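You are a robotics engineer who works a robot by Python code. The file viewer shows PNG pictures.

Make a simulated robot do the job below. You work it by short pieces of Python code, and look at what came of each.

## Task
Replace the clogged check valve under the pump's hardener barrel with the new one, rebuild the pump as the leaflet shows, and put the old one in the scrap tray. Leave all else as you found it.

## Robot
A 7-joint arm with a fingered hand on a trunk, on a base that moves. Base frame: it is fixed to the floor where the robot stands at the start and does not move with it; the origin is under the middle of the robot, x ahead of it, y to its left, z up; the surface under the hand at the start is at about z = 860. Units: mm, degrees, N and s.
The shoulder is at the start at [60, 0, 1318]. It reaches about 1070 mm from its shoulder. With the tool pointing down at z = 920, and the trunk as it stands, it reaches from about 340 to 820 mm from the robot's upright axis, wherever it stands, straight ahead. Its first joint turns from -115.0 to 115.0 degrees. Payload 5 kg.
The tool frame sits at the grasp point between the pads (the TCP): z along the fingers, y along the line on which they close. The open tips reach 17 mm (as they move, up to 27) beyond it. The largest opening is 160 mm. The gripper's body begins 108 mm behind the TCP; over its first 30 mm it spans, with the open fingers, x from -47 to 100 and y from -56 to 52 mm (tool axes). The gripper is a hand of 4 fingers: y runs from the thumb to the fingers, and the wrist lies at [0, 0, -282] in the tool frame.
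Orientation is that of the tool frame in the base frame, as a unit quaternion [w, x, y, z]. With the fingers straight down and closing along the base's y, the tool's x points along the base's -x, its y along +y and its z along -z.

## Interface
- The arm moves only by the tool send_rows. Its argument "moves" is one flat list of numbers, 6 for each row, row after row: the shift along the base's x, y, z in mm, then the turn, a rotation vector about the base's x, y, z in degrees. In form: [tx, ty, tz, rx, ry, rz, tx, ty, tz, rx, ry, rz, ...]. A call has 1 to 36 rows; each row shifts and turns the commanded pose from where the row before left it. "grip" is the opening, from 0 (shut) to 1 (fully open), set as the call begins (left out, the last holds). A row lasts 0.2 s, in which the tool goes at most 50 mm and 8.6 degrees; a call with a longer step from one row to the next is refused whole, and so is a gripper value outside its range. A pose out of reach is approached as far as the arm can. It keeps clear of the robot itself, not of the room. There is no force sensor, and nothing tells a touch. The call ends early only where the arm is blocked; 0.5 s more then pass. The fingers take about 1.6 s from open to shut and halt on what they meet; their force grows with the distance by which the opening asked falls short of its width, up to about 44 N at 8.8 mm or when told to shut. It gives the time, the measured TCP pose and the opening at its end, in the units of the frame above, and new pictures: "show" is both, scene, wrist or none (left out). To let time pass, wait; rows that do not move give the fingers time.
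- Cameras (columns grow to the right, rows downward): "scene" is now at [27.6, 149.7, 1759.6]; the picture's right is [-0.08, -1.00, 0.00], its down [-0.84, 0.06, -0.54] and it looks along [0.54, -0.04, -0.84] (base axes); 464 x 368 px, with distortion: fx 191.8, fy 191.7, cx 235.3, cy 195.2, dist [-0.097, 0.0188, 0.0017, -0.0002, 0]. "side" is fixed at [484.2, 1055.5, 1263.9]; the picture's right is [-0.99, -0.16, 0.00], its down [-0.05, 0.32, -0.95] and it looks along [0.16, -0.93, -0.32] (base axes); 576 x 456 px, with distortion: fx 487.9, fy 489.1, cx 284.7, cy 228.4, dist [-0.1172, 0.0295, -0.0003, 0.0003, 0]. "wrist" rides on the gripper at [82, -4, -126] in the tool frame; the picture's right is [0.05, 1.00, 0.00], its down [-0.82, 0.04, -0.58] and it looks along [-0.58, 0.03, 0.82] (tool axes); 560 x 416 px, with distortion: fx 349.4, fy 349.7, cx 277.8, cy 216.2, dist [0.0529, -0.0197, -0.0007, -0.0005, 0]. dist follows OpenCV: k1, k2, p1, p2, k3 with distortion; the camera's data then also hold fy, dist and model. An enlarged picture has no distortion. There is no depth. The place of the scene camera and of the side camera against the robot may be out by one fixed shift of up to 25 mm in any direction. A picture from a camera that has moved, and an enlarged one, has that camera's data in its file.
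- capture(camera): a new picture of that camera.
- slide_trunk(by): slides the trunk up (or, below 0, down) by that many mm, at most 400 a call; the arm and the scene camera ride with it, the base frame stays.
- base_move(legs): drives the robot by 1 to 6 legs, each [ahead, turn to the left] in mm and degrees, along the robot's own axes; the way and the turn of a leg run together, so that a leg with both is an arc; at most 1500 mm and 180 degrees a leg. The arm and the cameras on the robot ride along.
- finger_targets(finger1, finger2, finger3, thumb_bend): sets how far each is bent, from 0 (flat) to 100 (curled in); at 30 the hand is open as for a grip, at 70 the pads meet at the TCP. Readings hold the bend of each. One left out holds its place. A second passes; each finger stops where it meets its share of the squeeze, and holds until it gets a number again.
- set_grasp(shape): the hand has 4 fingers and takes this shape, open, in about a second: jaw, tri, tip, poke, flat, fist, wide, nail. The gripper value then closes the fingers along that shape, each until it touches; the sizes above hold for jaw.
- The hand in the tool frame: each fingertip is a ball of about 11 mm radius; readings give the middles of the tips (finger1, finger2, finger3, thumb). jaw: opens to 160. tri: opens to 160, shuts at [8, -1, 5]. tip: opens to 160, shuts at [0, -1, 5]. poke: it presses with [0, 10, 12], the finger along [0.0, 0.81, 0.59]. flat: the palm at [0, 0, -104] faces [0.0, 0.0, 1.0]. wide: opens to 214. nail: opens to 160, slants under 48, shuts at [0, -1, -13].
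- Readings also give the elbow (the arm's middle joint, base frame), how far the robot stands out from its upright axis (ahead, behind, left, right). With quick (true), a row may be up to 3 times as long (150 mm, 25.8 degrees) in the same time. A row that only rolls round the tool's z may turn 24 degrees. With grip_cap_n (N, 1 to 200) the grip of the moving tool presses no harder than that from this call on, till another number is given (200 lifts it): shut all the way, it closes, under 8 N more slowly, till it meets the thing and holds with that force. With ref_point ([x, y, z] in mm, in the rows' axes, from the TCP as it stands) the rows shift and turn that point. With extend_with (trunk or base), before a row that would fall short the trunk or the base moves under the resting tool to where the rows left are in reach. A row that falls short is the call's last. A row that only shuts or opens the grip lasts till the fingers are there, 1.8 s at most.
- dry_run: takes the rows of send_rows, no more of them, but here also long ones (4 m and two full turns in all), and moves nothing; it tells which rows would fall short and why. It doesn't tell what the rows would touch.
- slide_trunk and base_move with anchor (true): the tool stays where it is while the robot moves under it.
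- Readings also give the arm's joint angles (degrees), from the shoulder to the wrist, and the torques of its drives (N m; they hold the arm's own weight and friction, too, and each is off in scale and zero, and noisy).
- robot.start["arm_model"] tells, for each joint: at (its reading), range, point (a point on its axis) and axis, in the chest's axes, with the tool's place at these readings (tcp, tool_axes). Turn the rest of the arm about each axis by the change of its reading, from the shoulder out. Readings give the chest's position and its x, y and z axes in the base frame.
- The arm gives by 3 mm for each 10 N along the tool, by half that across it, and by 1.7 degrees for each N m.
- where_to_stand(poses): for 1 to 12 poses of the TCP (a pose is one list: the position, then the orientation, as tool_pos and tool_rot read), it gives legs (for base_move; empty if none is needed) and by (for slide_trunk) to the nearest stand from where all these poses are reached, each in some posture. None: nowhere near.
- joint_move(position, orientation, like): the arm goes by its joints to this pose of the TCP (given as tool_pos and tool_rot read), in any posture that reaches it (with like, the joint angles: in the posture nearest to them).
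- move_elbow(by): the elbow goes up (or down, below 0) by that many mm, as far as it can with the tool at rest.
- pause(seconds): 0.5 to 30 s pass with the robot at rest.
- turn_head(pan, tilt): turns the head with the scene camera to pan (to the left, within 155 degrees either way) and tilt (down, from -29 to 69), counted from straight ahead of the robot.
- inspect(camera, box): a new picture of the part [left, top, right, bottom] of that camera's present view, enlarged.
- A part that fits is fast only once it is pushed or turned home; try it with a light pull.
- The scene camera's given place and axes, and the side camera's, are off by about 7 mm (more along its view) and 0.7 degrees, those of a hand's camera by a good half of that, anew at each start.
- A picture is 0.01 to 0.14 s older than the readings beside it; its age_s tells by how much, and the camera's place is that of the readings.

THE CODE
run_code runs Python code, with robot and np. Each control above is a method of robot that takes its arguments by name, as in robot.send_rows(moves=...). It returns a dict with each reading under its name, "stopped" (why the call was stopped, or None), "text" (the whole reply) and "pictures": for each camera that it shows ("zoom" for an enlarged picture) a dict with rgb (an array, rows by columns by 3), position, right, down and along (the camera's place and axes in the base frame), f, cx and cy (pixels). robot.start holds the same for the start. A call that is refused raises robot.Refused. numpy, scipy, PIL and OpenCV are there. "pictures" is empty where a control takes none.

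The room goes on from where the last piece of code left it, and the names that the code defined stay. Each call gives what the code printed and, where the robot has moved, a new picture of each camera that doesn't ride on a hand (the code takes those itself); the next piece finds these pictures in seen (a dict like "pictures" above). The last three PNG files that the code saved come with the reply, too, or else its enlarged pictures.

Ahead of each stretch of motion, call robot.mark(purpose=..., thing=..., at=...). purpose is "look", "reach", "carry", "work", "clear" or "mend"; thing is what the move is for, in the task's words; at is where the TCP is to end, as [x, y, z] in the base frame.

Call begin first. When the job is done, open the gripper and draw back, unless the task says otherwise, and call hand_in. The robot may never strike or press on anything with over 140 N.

Request:
begin()

```text
The code runs in /workdir/runs/start0.
time: 0.0
tool_pos: [455.7, -256.7, 1034.4]
tool_rot: [-0.001, 0.0, 1.0, -0.001]
finger_gap: 160.1
shape: jaw
bend: [30.0, 30.0, 30.0, 30.0]
fingertips: [[30.0, 89.8, 6.7], [-0.3, 89.1, 6.8], [-30.4, 89.2, 7.3], [0.1, -91.4, 4.2]]
joint angles: [40.9, 31.0, 9.3, 117.6, -18.6, 37.2, -124.7]
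joint torques: [-0.24, -23.62, 1.45, -6.03, 0.12, -0.03, 0.43]
elbow: [238.5, -146.3, 1626.2]
trunk travel left (down, up): [-927.0, 63.0]
robot x, y, heading: [-1.3, 2.3, -0.0]
stands out: [521.0, 302.0, 345.0, 364.0]
chest position: [0.7, 0.5, 1317.4]
chest axes: [[1.0, 0.0, 0.0], [0.0, 1.0, 0.0], [0.0, 0.0, 1.0]]
head pan, tilt: [-4.4, 57.1]
at 0 s; pictures: scene, side
```

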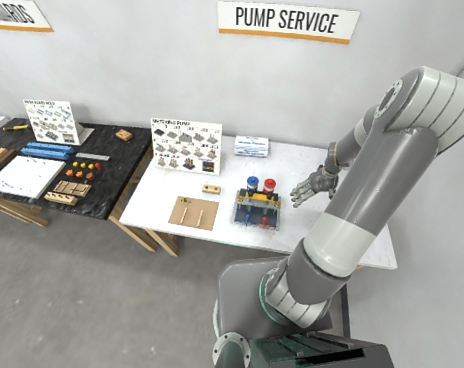

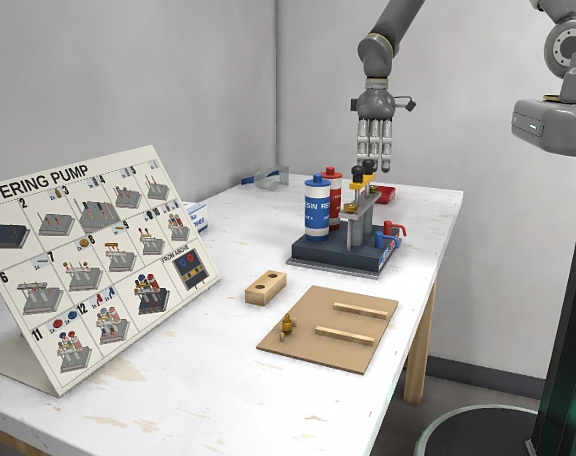

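```python
from PIL import Image
import cv2, json
print(robot.start.keys())
print(robot.start['arm_model'])
def save(p, name):
    Image.fromarray(p['rgb']).save(name)
r=robot.inspect(camera='side', box=[0,140,230,400]); save(r['pictures']['zoom'],'a.png'); print(r['pictures']['zoom']['rgb'].shape, r['text'])
r=robot.inspect(camera='scene', box=[145,110,230,180]); save(r['pictures']['zoom'],'b.png')
r=robot.inspect(camera='side', box=[280,150,420,290]); save(r['pictures']['zoom'],'c.png')
```

```text
dict_keys(['stopped', 'text', 'time', 'tool_pos', 'tool_rot', 'finger_gap', 'shape', 'bend', 'fingertips', 'joint angles', 'joint torques', 'elbow', 'trunk travel left (down, up)', 'robot x, y, heading', 'stands out', 'chest position', 'chest axes', 'head pan, tilt', 'pictures', 'arm_model'])
{'at': [40.88, 30.98, 9.35, 117.62, -18.62, 37.19, -124.7], 'range': [[-112.0, 112.0], [-18.0, 155.0], [-147.0, 147.0], [2.0, 147.0], [-164.0, 164.0], [-164.0, 164.0], [-172.0, 172.0]], 'point': [[59.9, 0.0, -99.9], [59.9, 0.0, 0.1], [105.1, -39.0, 99.6], [240.0, -147.3, 311.7], [327.7, -195.4, 225.8], [456.2, -255.7, -0.7], [456.2, -255.7, -70.7]], 'axis': [[0.0, 0.0, -1.0], [0.6545, 0.7561, 0.0], [0.3891, -0.3368, 0.8574], [0.5405, 0.8372, 0.0836], [0.4806, -0.2256, -0.8474], [0.493, 0.7119, -0.5002], [0.0001, 0.0, -1.0]], 'slides': [False, False, False, False, False, False, False], 'tcp': [456.2, -255.7, -282.4], 'tool_axes': [[-1.0, -0.0001, -0.0001], [-0.0001, 1.0, 0.0], [0.0001, 0.0, -1.0]]}
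(454, 576, 3) 1.66 times; it has an f, cx and cy of its own
at 0 s; pictures: a.png, b.png, c.png
```

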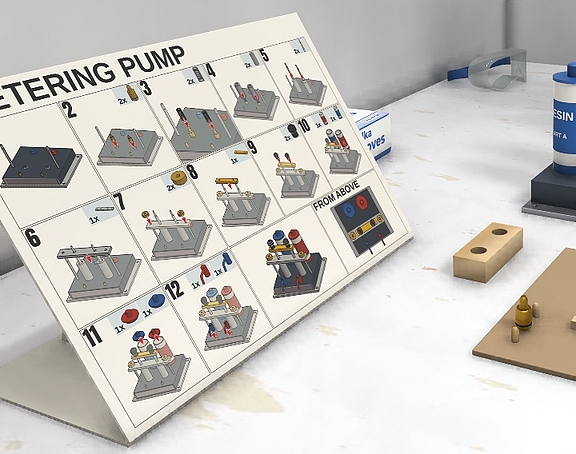

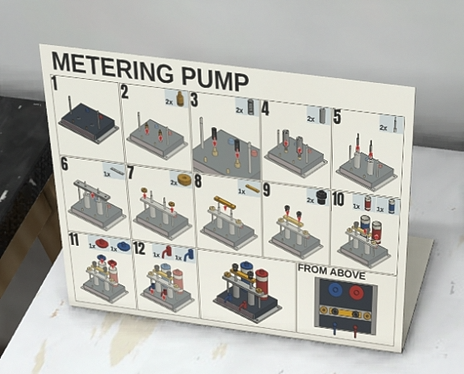

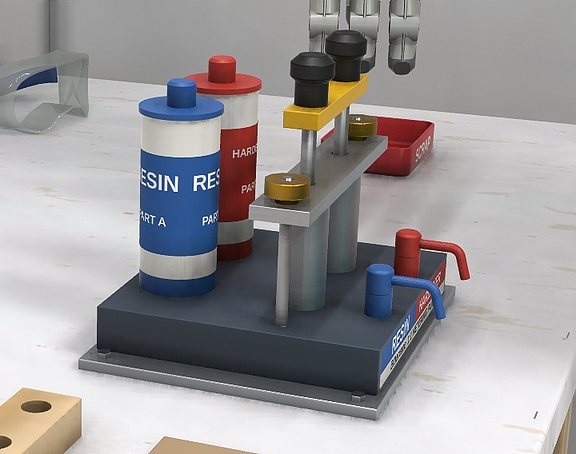

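```python
def zoom(cam, box, name, scale=2):
    r=robot.inspect(camera=cam, box=box); p=r['pictures']['zoom']
    im=Image.fromarray(p['rgb']); im=im.resize((int(im.width*scale),int(im.height*scale)),Image.LANCZOS); im.save(name); print(r['text'][:60]); return p
zoom('side',[20,165,116,241],'a.png')
zoom('side',[85,150,181,226],'b.png')
zoom('side',[0,230,130,330],'c.png')
```

```text
5.57 times; it has an f, cx and cy of its own
5.75 times; it has an f, cx and cy of its own
4.07 times; it has an f, cx and cy of its own
at 0 s; pictures: a.png, b.png, c.png
```

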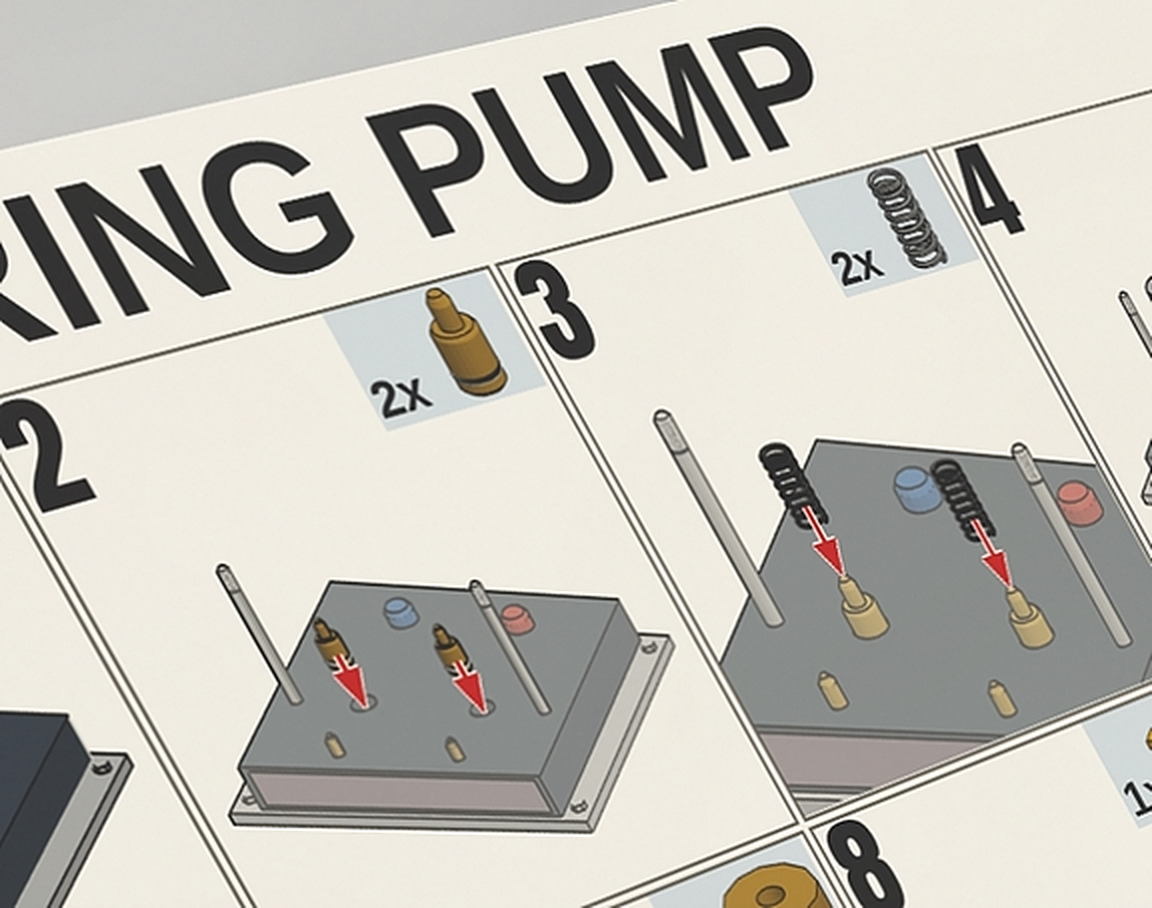

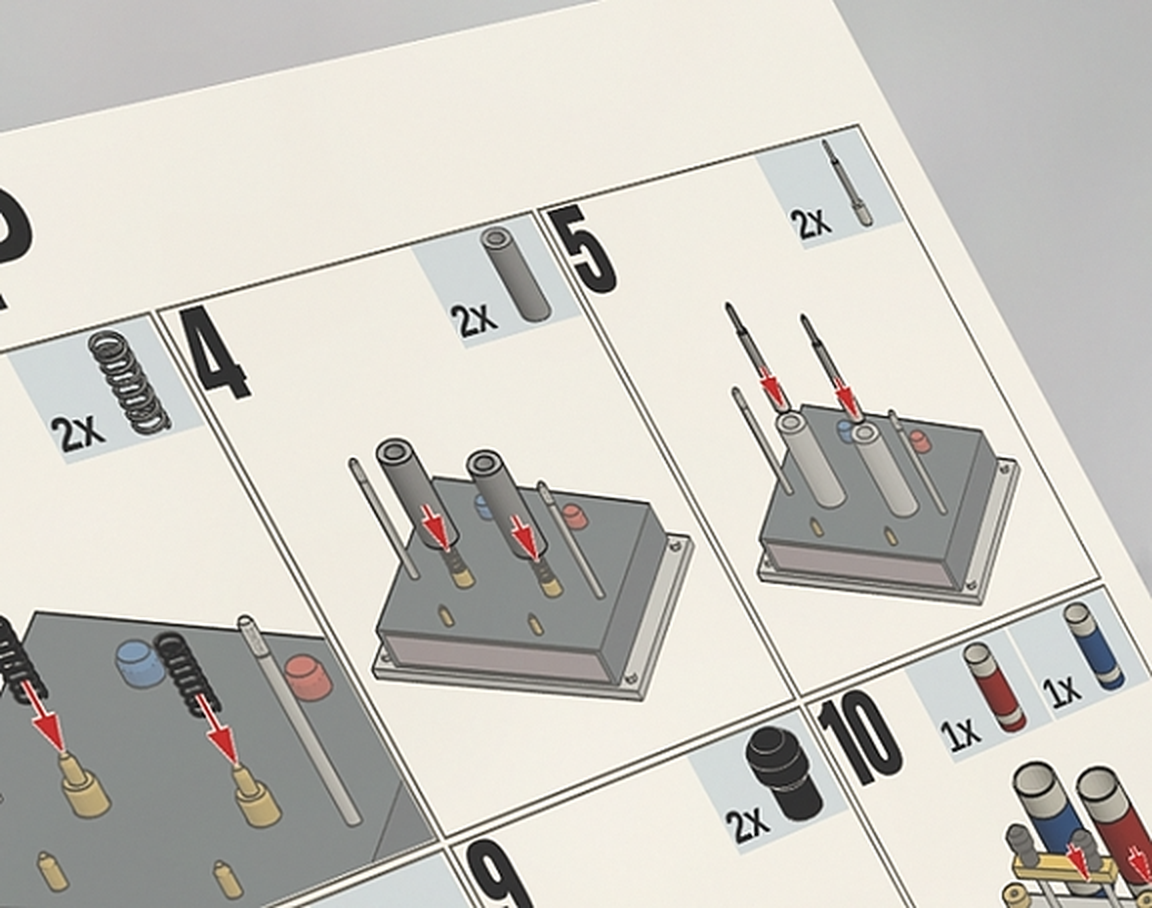

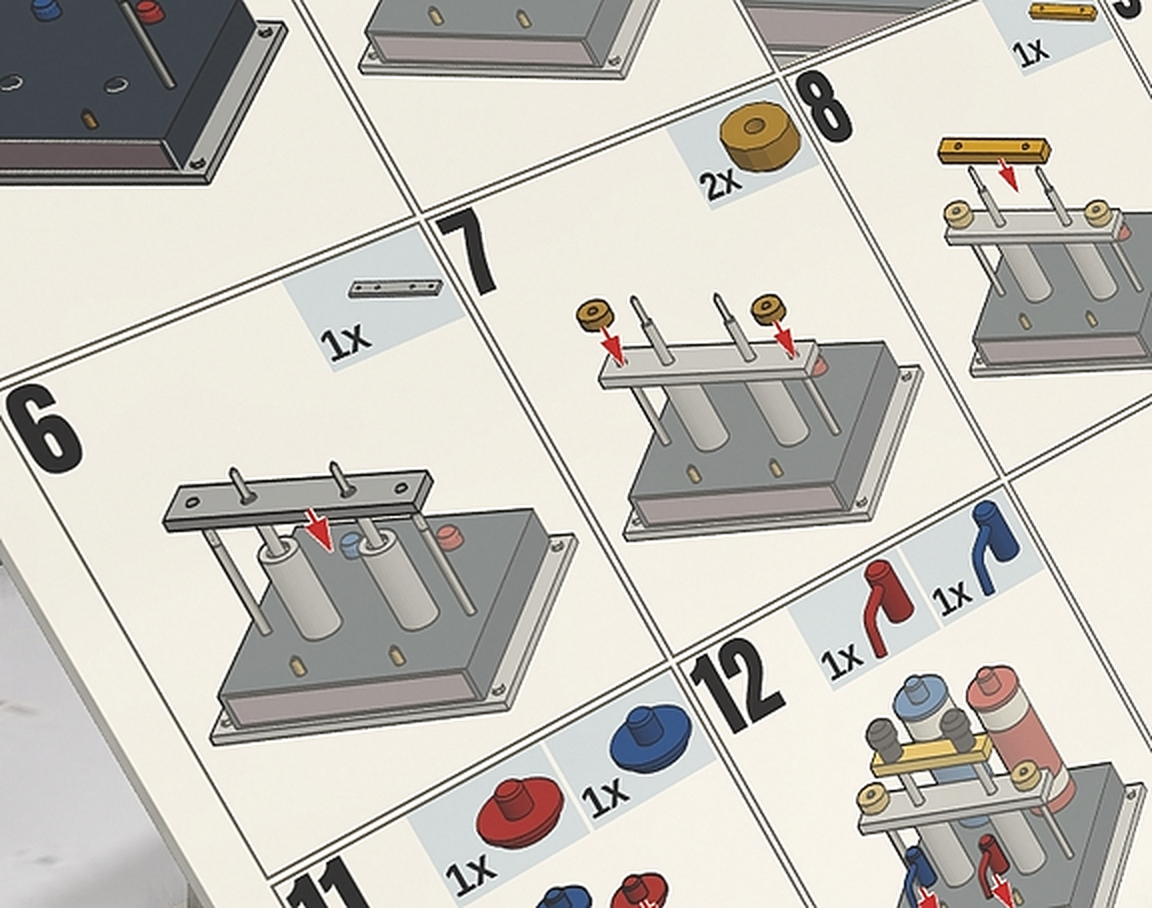

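```python
zoom('side',[100,195,196,271],'a.png')
zoom('side',[125,235,221,321],'b.png')
zoom('side',[235,260,405,380],'c.png')
```

```text
5.82 times; it has an f, cx and cy of its own
5.20 times; it has an f, cx and cy of its own
3.33 times; it has an f, cx and cy of its own
at 0 s; pictures: a.png, b.png, c.png
```

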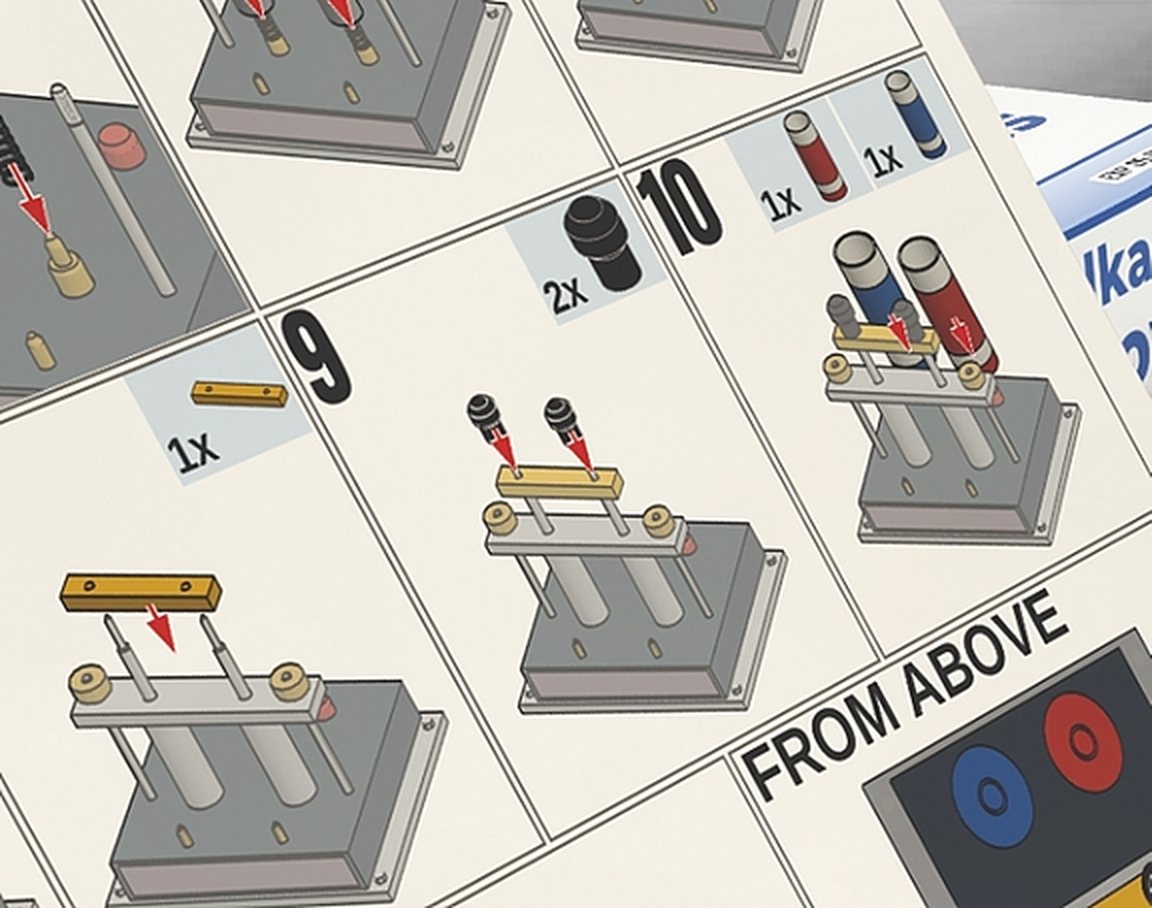

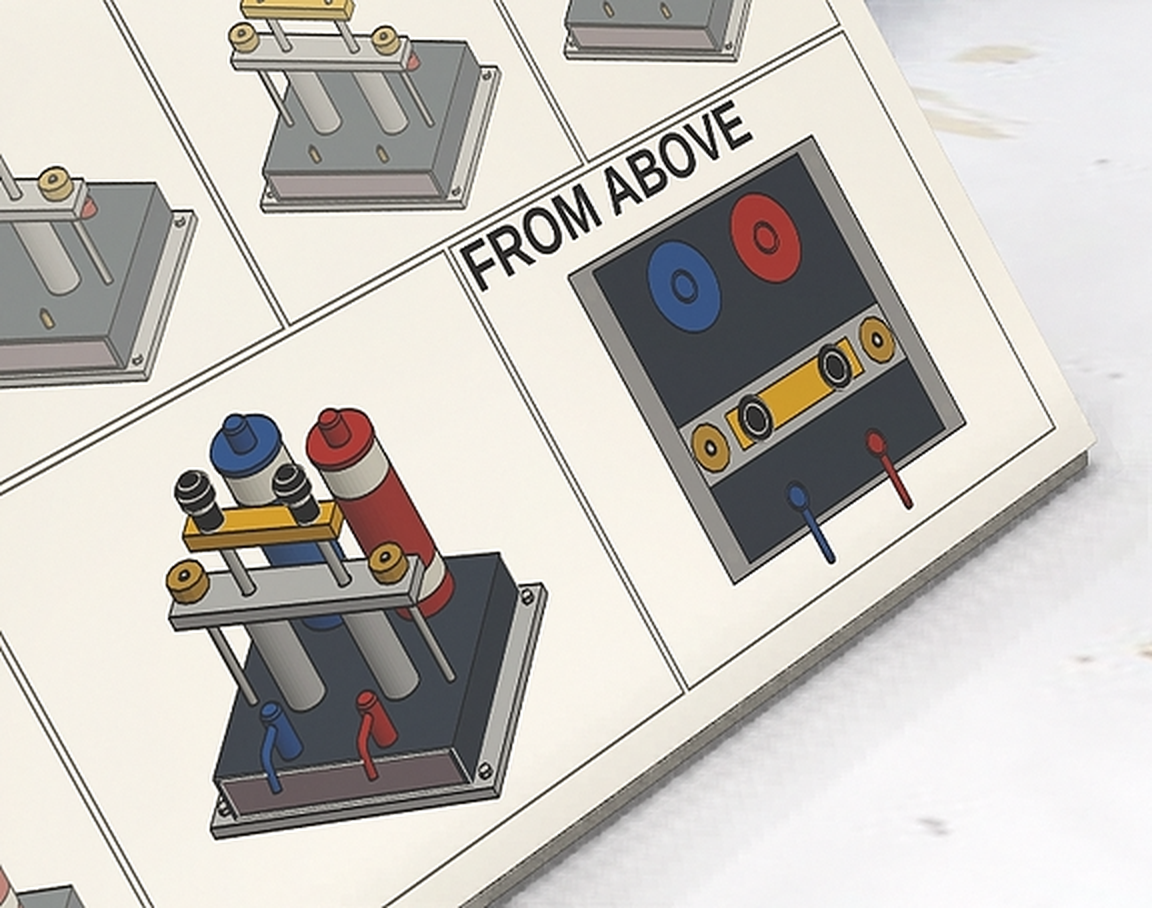

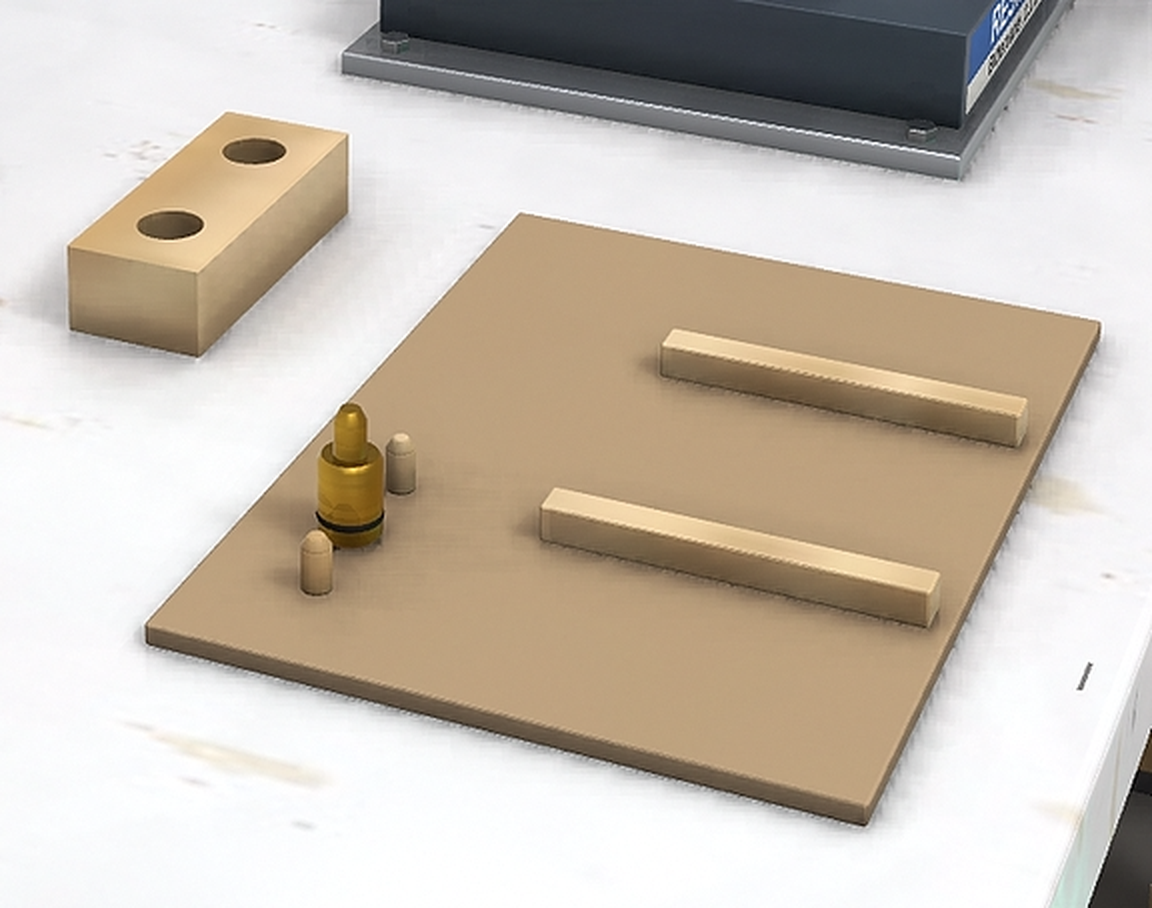

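```python
zoom('scene',[220,168,300,232],'a.png')
zoom('scene',[160,175,240,239],'b.png')
zoom('scene',[200,120,400,280],'c.png')
```

```text
5.73 times; it has an f, cx and cy of its own
5.70 times; it has an f, cx and cy of its own
2.14 times; it has an f, cx and cy of its own
at 0 s; pictures: a.png, b.png, c.png
```

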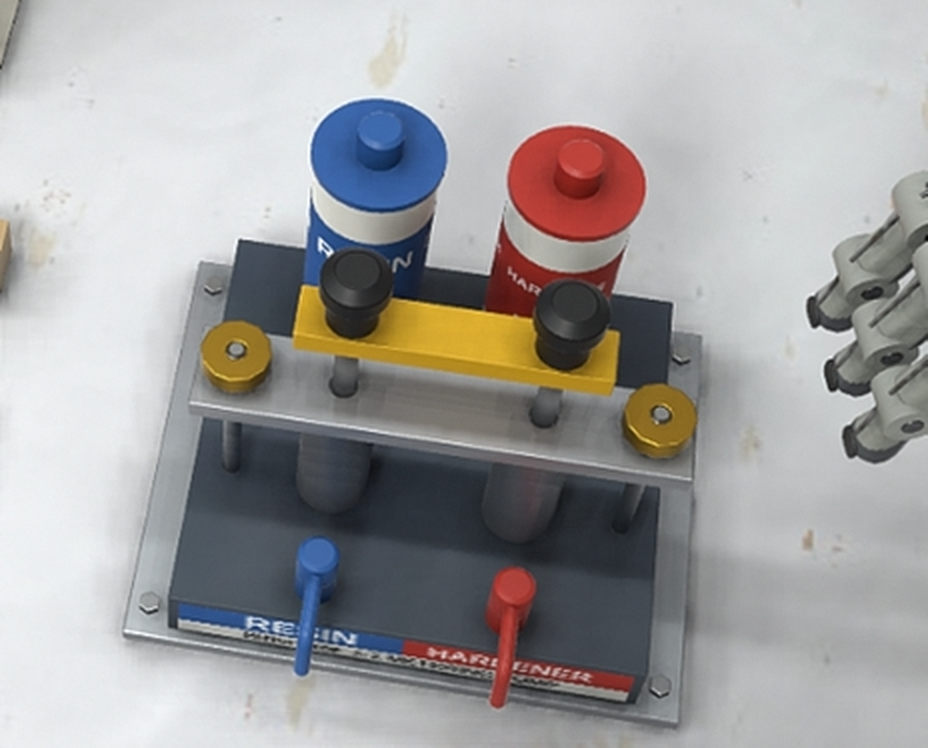

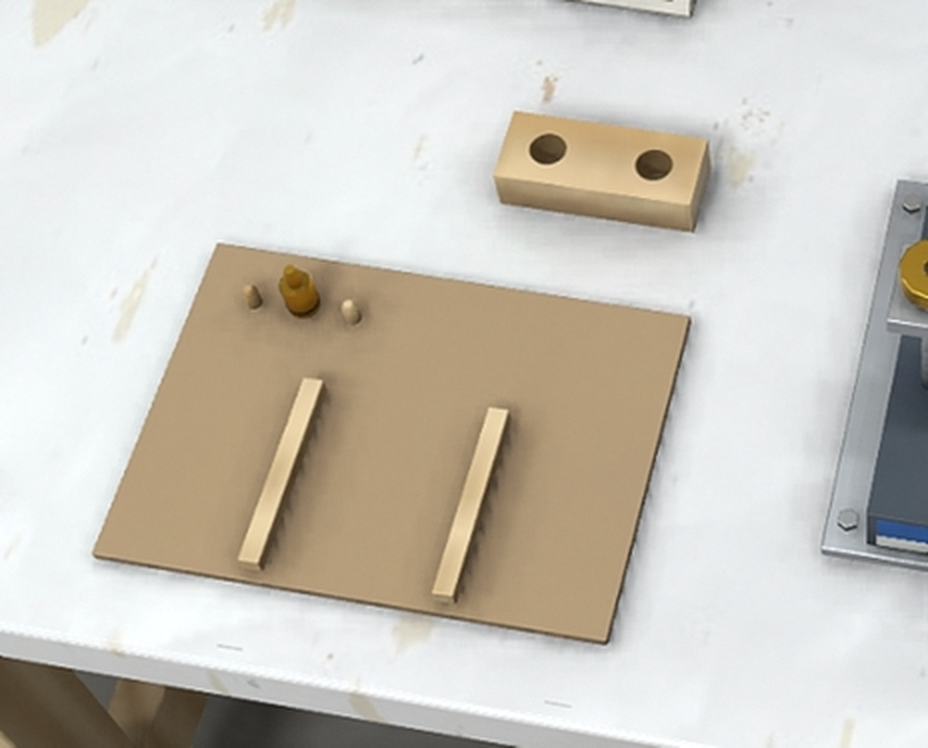

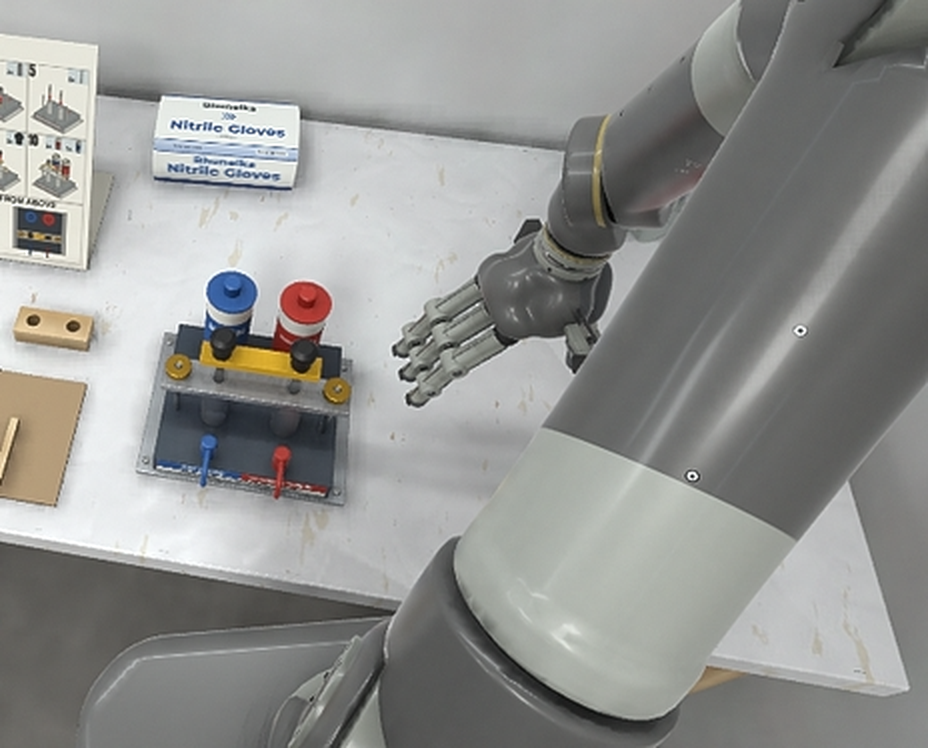

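```python
r=robot.capture(camera='wrist'); p=r['pictures']['wrist']
print({k:(v if k!='rgb' else v.shape) for k,v in p.items()})
Image.fromarray(p['rgb']).resize((1120,832),Image.LANCZOS).save('a.png')
print({k:(v if k!='rgb' else v.shape) for k,v in robot.start['pictures']['scene'].items()})
print({k:(v if k!='rgb' else v.shape) for k,v in robot.start['pictures']['side'].items()})
W0=p
zS1=zoom('side',[315,155,411,231],'b.png')
zS2=zoom('side',[315,205,411,281],'c.png')
print({k:(v if k!='rgb' else v.shape) for k,v in zS1.items()})
```

```text
{'position': array([ 374.2, -259.3, 1160.3]), 'right': array([-5.170e-02,  9.987e-01, -1.000e-04]), 'down': array([0.8144, 0.0422, 0.5786]), 'along': array([ 0.5779,  0.0298, -0.8155]), 'f': 349.4, 'cx': 277.8, 'cy': 216.2, 'fy': 349.7, 'dist': array([ 0.0529, -0.0197, -0.0007, -0.0005,  0.    ]), 'model': 'radial', 'age_s': 0.073, 'rgb': (416, 560, 3)}
{'position': array([  27.6,  149.7, 1759.6]), 'right': array([-0.0771, -0.997 ,  0.    ]), 'down': array([-0.8374,  0.0648, -0.5427]), 'along': array([ 0.5411, -0.0418, -0.8399]), 'f': 191.8, 'cx': 235.3, 'cy': 195.2, 'fy': 191.7, 'dist': array([-0.097 ,  0.0188,  0.0017, -0.0002,  0.    ]), 'model': 'radial', 'age_s': 0.096, 'rgb': (368, 464, 3)}
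{'position': array([ 484.2, 1055.5, 1263.9]), 'right': array([-0.9864, -0.1641,  0.    ]), 'down': array([-0.0532,  0.32  , -0.9459]), 'along': array([ 0.1552, -0.9331, -0.3244]), 'f': 487.9, 'cx': 284.7, 'cy': 228.4, 'fy': 489.1, 'dist': array([-0.1172,  0.0295, -0.0003,  0.0003,  0.    ]), 'model': 'radial', 'age_s': 0.079, 'rgb': (456, 576, 3)}
5.92 times; it has an f, cx and cy of its own
5.93 times; it has an f, cx and cy of its own
{'position': array([ 484.2, 1055.5, 1263.9]), 'right': array([-0.9864, -0.1641,  0.    ]), 'down': array([-0.0532,  0.32  , -0.9459]), 'along': array([ 0.1552, -0.9331, -0.3244]), 'f': 2887.3, 'cx': -179.3, 'cy': 438.4, 'age_s': 0.079, 'rgb': (454, 576, 3)}
at 0 s; pictures: a.png, b.png, c.png
```

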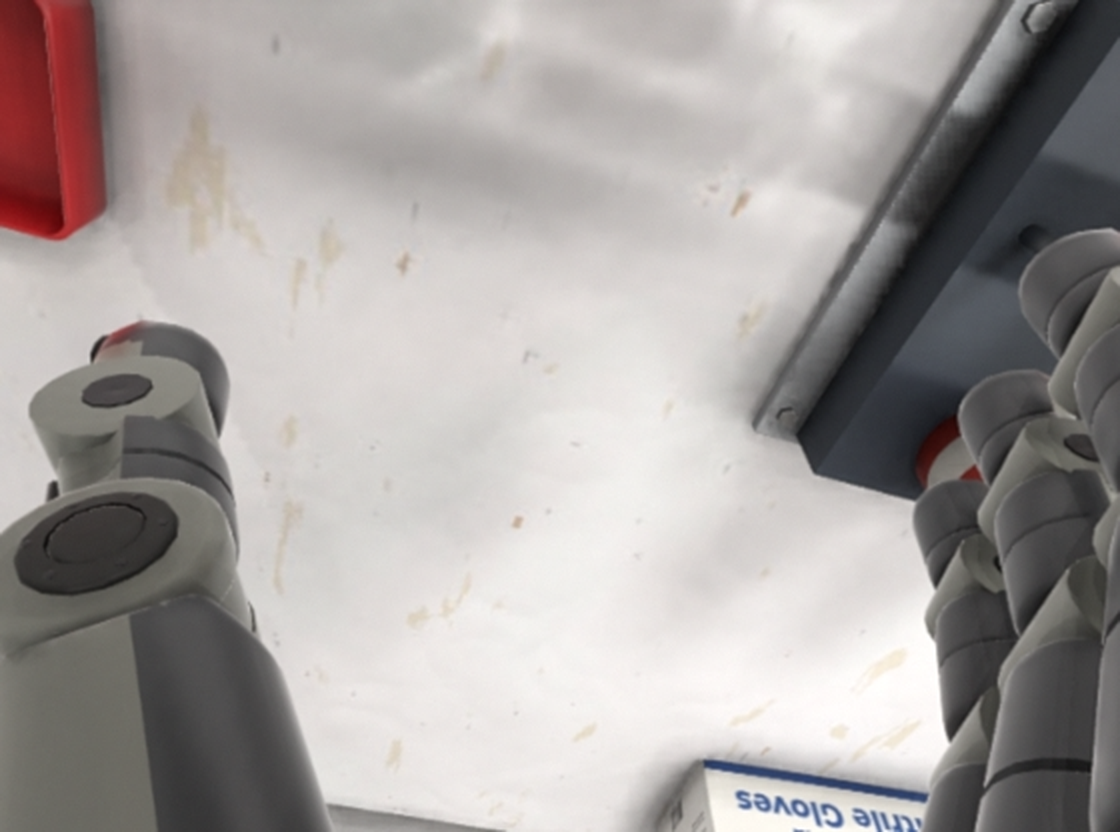

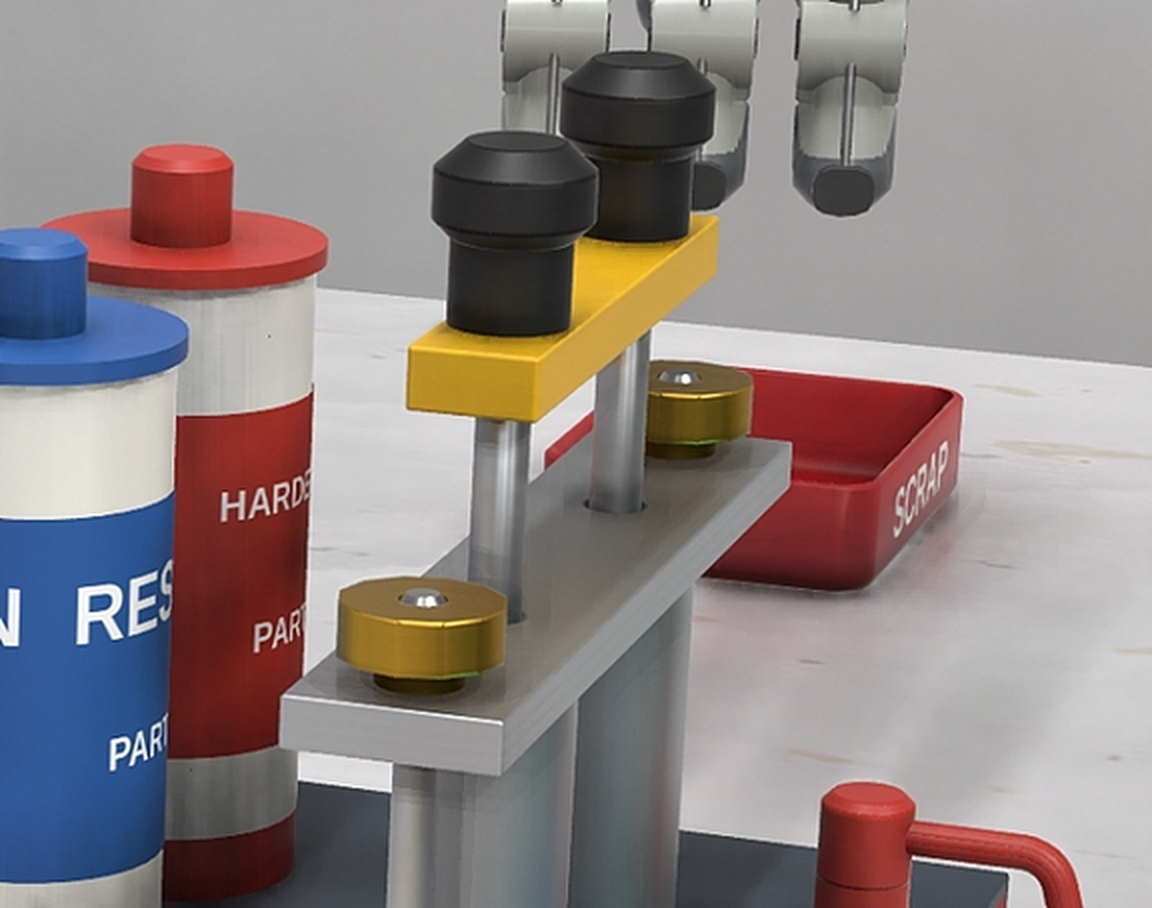

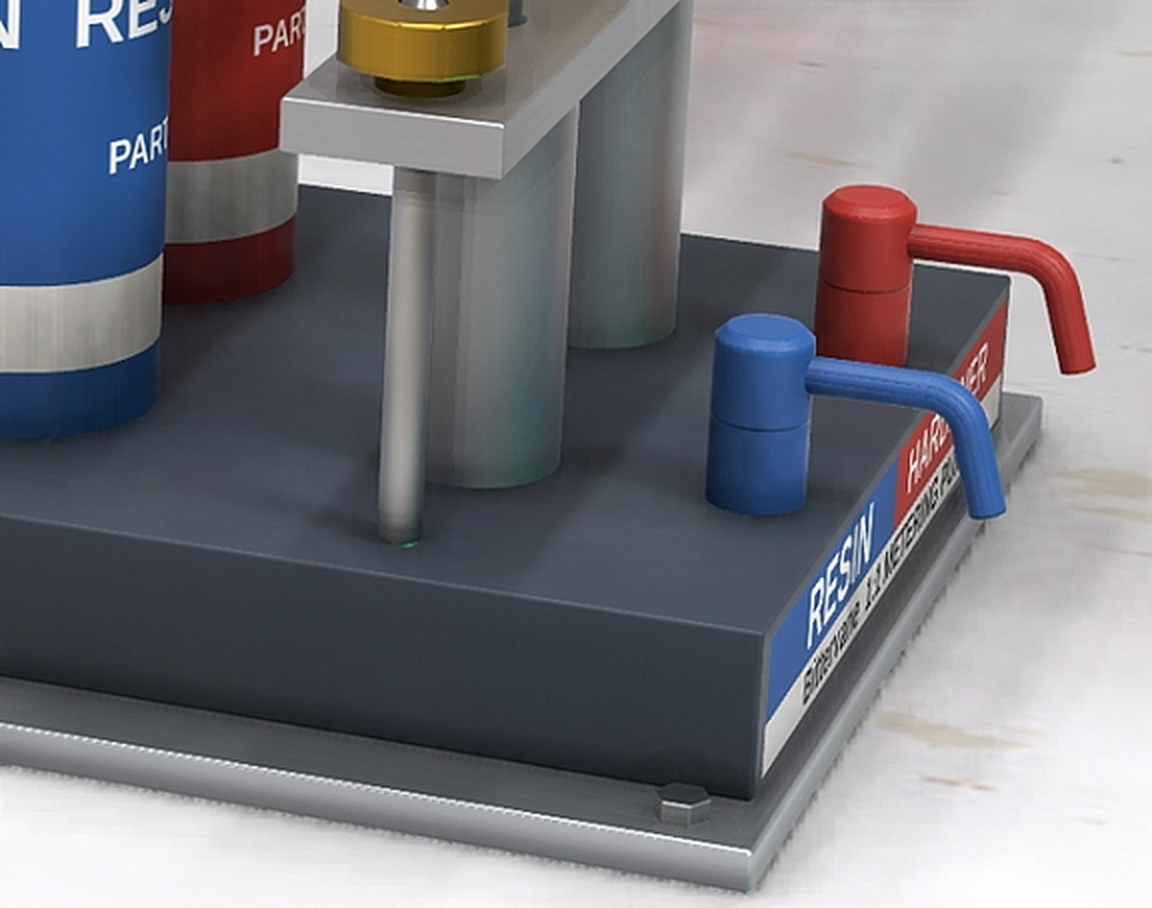

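```python
from scipy.spatial.transform import Rotation as Rot
from scipy.optimize import least_squares
np.set_printoptions(precision=1, suppress=True, linewidth=160)
def camR(p): return np.array([p['right'],p['down'],p['along']],float)
def ray(p,u,v,s=1):
    u=(u+0.5)/s-0.5; v=(v+0.5)/s-0.5
    if p.get('dist') is not None and np.any(p['dist']):
        K=np.array([[p['f'],0,p['cx']],[0,p.get('fy',p['f']),p['cy']],[0,0,1]])
        x,y=cv2.undistortPoints(np.array([[[u,v]]],float),K,np.array(p['dist'],float))[0,0]
    else:
        x=(u-p['cx'])/p['f']; y=(v-p['cy'])/p.get('fy',p['f'])
    return np.array([x,y,1.0])
def wray(p,u,v,s=1):
    d=camR(p).T@ray(p,u,v,s); return np.array(p['position'],float), d/np.linalg.norm(d)
def tri(rays):
    A=np.zeros((3,3));b=np.zeros(3)
    for o,d in rays:
        M=np.eye(3)-np.outer(d,d);A+=M;b+=M@o
    X=np.linalg.solve(A,b)
    return X,[round(float(np.linalg.norm(np.cross(X-o,d))),1) for o,d in rays]
def onz(r,z):
    o,d=r; return o+d*(z-o[2])/d[2]
zC1=robot.inspect(camera='scene',box=[220,168,300,232])['pictures']['zoom']
zC2=robot.inspect(camera='scene',box=[160,175,240,239])['pictures']['zoom']
zS3=robot.inspect(camera='side',box=[235,260,405,380])['pictures']['zoom']
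obs={
'nutL':[(zC1,236,350),(zS1,423,596)],
'nutR':[(zC1,660,414),(zS1,680,375)],
'knobL':[(zC1,356,277),(zS1,516,141)],
'knobR':[(zC1,574,306),(zS1,640,61)],
'lidB':[(zC1,380,129),(zS1,33,238)],
'lidR':[(zC1,582,158),(zS1,183,153)],
'spB':[(zC1,318,552),(zS2,764,327)],
'spR':[(zC1,514,584),(zS2,869,196)],
'boltFL':[(zC1,149,602),(zS2,685,793)],
'plFL':[(zC1,189,402),(zS1,501,721)],
'plFR':[(zC1,692,479),(zS1,791,441)],
'ykFL':[(zC1,294,334),(zS1,535,364)],
'ykBL':[(zC1,302,286),(zS1,409,348)],
'ykFR':[(zC1,614,380),(zS1,719,217)],
'matBL':[(zC2,218,243),(zS3,146,626)],
'matFL':[(zC2,93,553),(zS3,867,808)],
'matFR':[(zC2,608,640),(zS3,1102,322)],
'matBR':[(zC2,690,317),(zS3,520,212)],
'holeL':[(zC2,548,149),(zS3,170,224)],
'holeR':[(zC2,654,164),(zS3,253,151)],
'valve':[(zC2,290,269),(zS3,349,407)],
'pegL':[(zC2,250,288),(zS3,316,533)],
'pegR':[(zC2,348,303),(zS3,401,435)],
'railL_B':[(zC2,313,379),(zS3,548,497)],
'railL_F':[(zC2,250,562),(zS3,933,581)],
'railR_B':[(zC2,498,408),(zS3,668,336)],
'railR_F':[(zC2,444,594),(zS3,1024,406)],
}
P0={}
for k,v in obs.items():
    X,e=tri([wray(p,u,w,2) for p,u,w in v]); P0[k]=X; print(k,X,e)
```

```text
nutL [508.5  87.9 986.5] [0.0, 0.0]
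nutR [464.4 -81.6 986.1] [0.3, 0.3]
knobL [ 495.9   44.  1056.7] [1.4, 1.4]
knobR [ 475.3  -37.3 1056.6] [0.6, 0.6]
lidB [ 583.8   21.6 1032.1] [0.1, 0.1]
lidR [ 562.6  -59.9 1031.8] [0.0, 0.0]
spB [446.3  57.  919.4] [0.1, 0.1]
spR [425.  -23.9 919.1] [0.1, 0.1]
boltFL [457.1 129.1 859.1] [0.2, 0.2]
plFL [494.  108.5 971.1] [0.1, 0.1]
plFR [441.6 -93.2 970.6] [0.4, 0.4]
ykFL [ 491.5   67.1 1023.2] [0.1, 0.1]
ykBL [ 513.5   61.6 1023.8] [0.0, 0.0]
ykFR [ 459.4  -55.3 1024. ] [0.5, 0.5]
matBL [632.8 427.6 852.7] [0.4, 0.4]
matFL [469.6 469.8 852.5] [0.2, 0.2]
matFR [409.4 238.5 852.3] [0.6, 0.6]
matBR [572.7 197.  852.7] [0.2, 0.2]
holeL [662.4 263.1 873.2] [0.3, 0.3]
holeR [649.3 211.  872.9] [0.5, 0.5]
valve [592.9 382.  887.4] [0.1, 0.1]
pegL [596.8 405.7 867.1] [0.2, 0.2]
pegR [584.  358.4 867.8] [0.1, 0.1]
railL_B [546.4 373.6 863. ] [0.1, 0.1]
railL_F [455.5 395.9 862.6] [0.5, 0.5]
railR_B [523.9 287.  863.2] [0.3, 0.3]
railR_F [432.8 309.3 862.7] [0.1, 0.1]
at 0 s; pictures: 017_zoom.png, 018_zoom.png, 019_zoom.png
```

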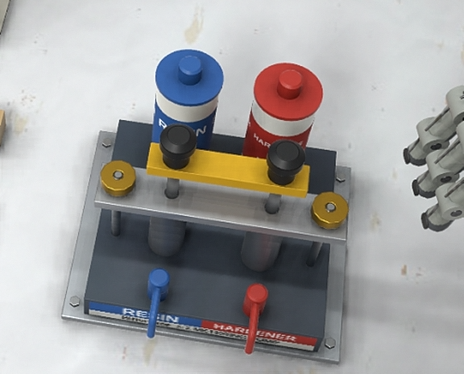

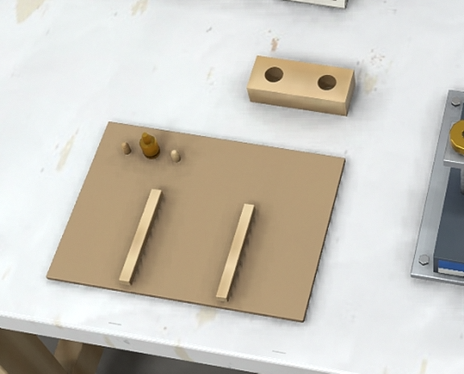

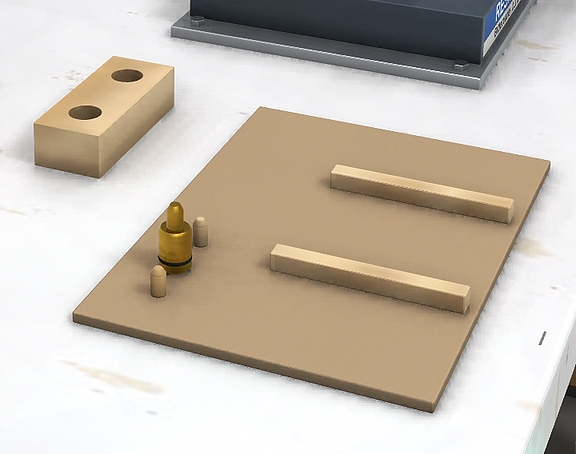

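```python
def proj(p,X,s=1):
    X=np.atleast_2d(np.array(X,float)); c=(X-np.array(p['position']))@camR(p).T
    x=c[:,0]/c[:,2]; y=c[:,1]/c[:,2]
    if p.get('dist') is not None and np.any(p['dist']):
        k1,k2,p1,p2,k3=p['dist']; r2=x*x+y*y; rad=1+k1*r2+k2*r2**2+k3*r2**3
        x,y=x*rad+2*p1*x*y+p2*(r2+2*x*x), y*rad+p1*(r2+2*y*y)+2*p2*x*y
    u=x*p['f']+p['cx']; v=y*p.get('fy',p['f'])+p['cy']
    return np.c_[(u+0.5)*s-0.5,(v+0.5)*s-0.5]
def qR(q): return Rot.from_quat([q[1],q[2],q[3],q[0]]).as_matrix()
def tips_w(r): return np.array(r['tool_pos'])+np.array(r['fingertips'])@qR(r['tool_rot']).T
T=tips_w(robot.start); print(T)
zH1=zoom('scene',[275,160,355,224],'a.png')
zH2=zoom('side',[330,100,426,176],'b.png')
print(proj(zH1,T,2)); print(proj(zH2,T,2))
zW=zoom('wrist',[340,0,560,260],'c.png')
```

```text
[[ 425.7 -166.9 1027.6]
 [ 456.  -167.6 1027.4]
 [ 486.1 -167.5 1026.9]
 [ 455.6 -348.1 1030.4]]
5.45 times; it has an f, cx and cy of its own
5.83 times; it has an f, cx and cy of its own
[[272.2 520.5]
 [254.6 456.8]
 [235.7 396.6]
 [686.1 425.2]]
[[690.2 745.3]
 [545.1 740.8]
 [402.2 739. ]
 [538.9 585.8]]
1.62 times; it has an f, cx and cy of its own
at 0 s; pictures: a.png, b.png, c.png
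```

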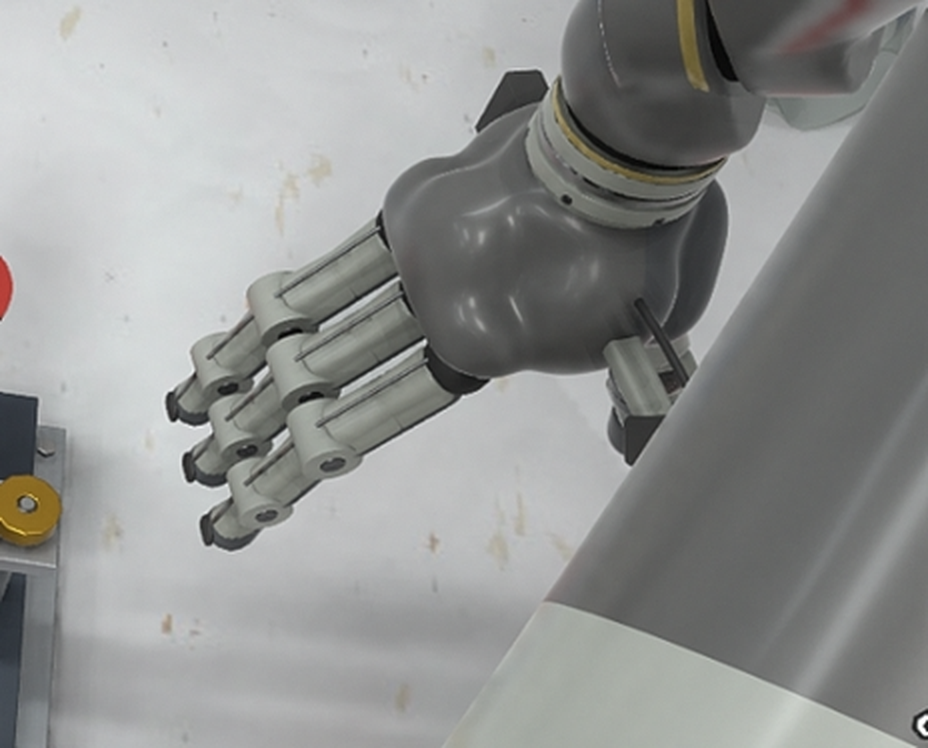

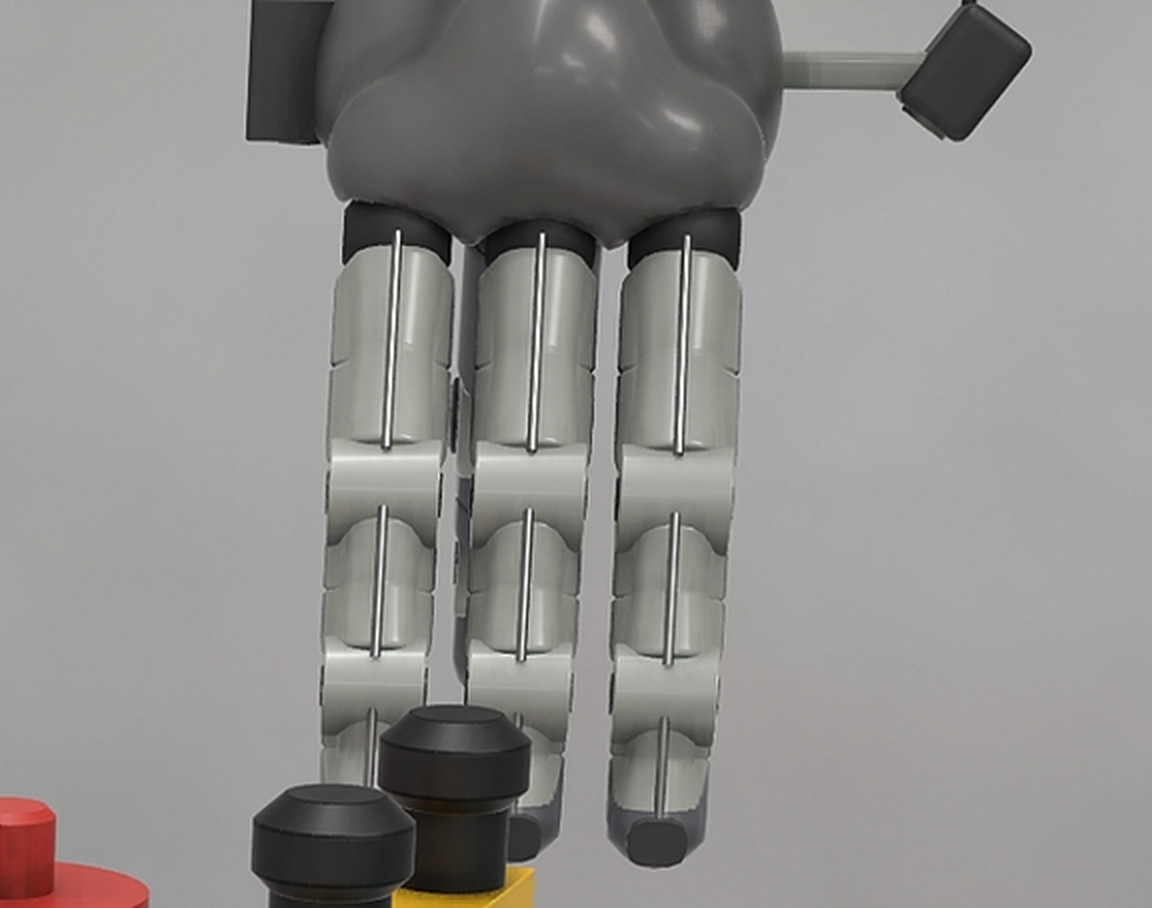

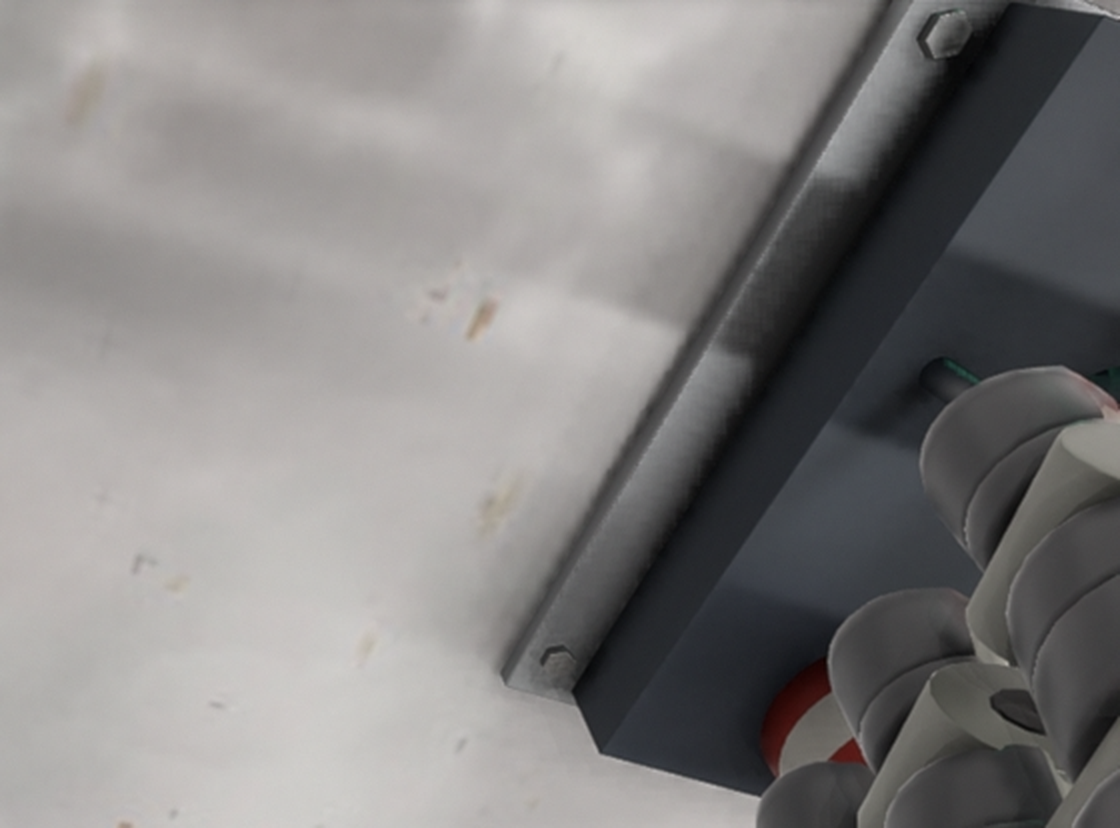

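```python
X,e=tri([wray(zH1,234,524,2),wray(zH2,657,817,2)]); print(X,e,T[0]-X)
X2,e=tri([wray(zH1,216,461,2),wray(zH2,513,813,2)]); print(X2,e,T[1]-X2)
sh=T[0]-X
for nm,uv,uw in [('FR',(659,684),(947,33)),('BR',(680,355),(559,661))]:
    b=onz(wray(zC1,*uv,2),859.1); 
    print(nm,b+sh, onz(wray(zW,*uw,2),859.1+sh[2]))
for k in P0: print(k,P0[k]+sh)
d=P0['nutL']-P0['nutR']; print(np.linalg.norm(d), np.degrees(np.arctan2(d[0],d[1])))
```

```text
[ 432.2 -156.5 1014.2] [0.3, 0.3] [ -6.5 -10.4  13.3]
[ 462.4 -156.5 1014.2] [0.5, 0.5] [ -6.4 -11.1  13.2]
FR [ 393.9 -102.6  872.4] [392.3 -89.5 872.4]
BR [ 561.8 -146.2  872.4] [ 562.7 -134.6  872.4]
nutL [501.9  77.4 999.8]
nutR [457.8 -92.  999.4]
knobL [ 489.4   33.6 1070.1]
knobR [ 468.8  -47.8 1069.9]
lidB [ 577.2   11.2 1045.4]
lidR [ 556.   -70.3 1045.1]
spB [439.7  46.6 932.7]
spR [418.5 -34.3 932.5]
boltFL [450.6 118.6 872.5]
plFL [487.4  98.1 984.4]
plFR [ 435.  -103.6  984. ]
ykFL [ 484.9   56.7 1036.5]
ykBL [ 506.9   51.1 1037.2]
ykFR [ 452.8  -65.7 1037.4]
matBL [626.3 417.2 866. ]
matFL [463.  459.3 865.9]
matFR [402.9 228.  865.6]
matBR [566.1 186.6 866. ]
holeL [655.9 252.6 886.6]
holeR [642.8 200.5 886.2]
valve [586.4 371.5 900.7]
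pegL [590.2 395.3 880.5]
pegR [577.5 347.9 881.1]
railL_B [539.8 363.2 876.4]
railL_F [449.  385.4 875.9]
railR_B [517.4 276.6 876.5]
railR_F [426.2 298.9 876.1]
175.11049987475792 14.586836947177012
at 0 s; pictures: none, as the robot has not moved
```

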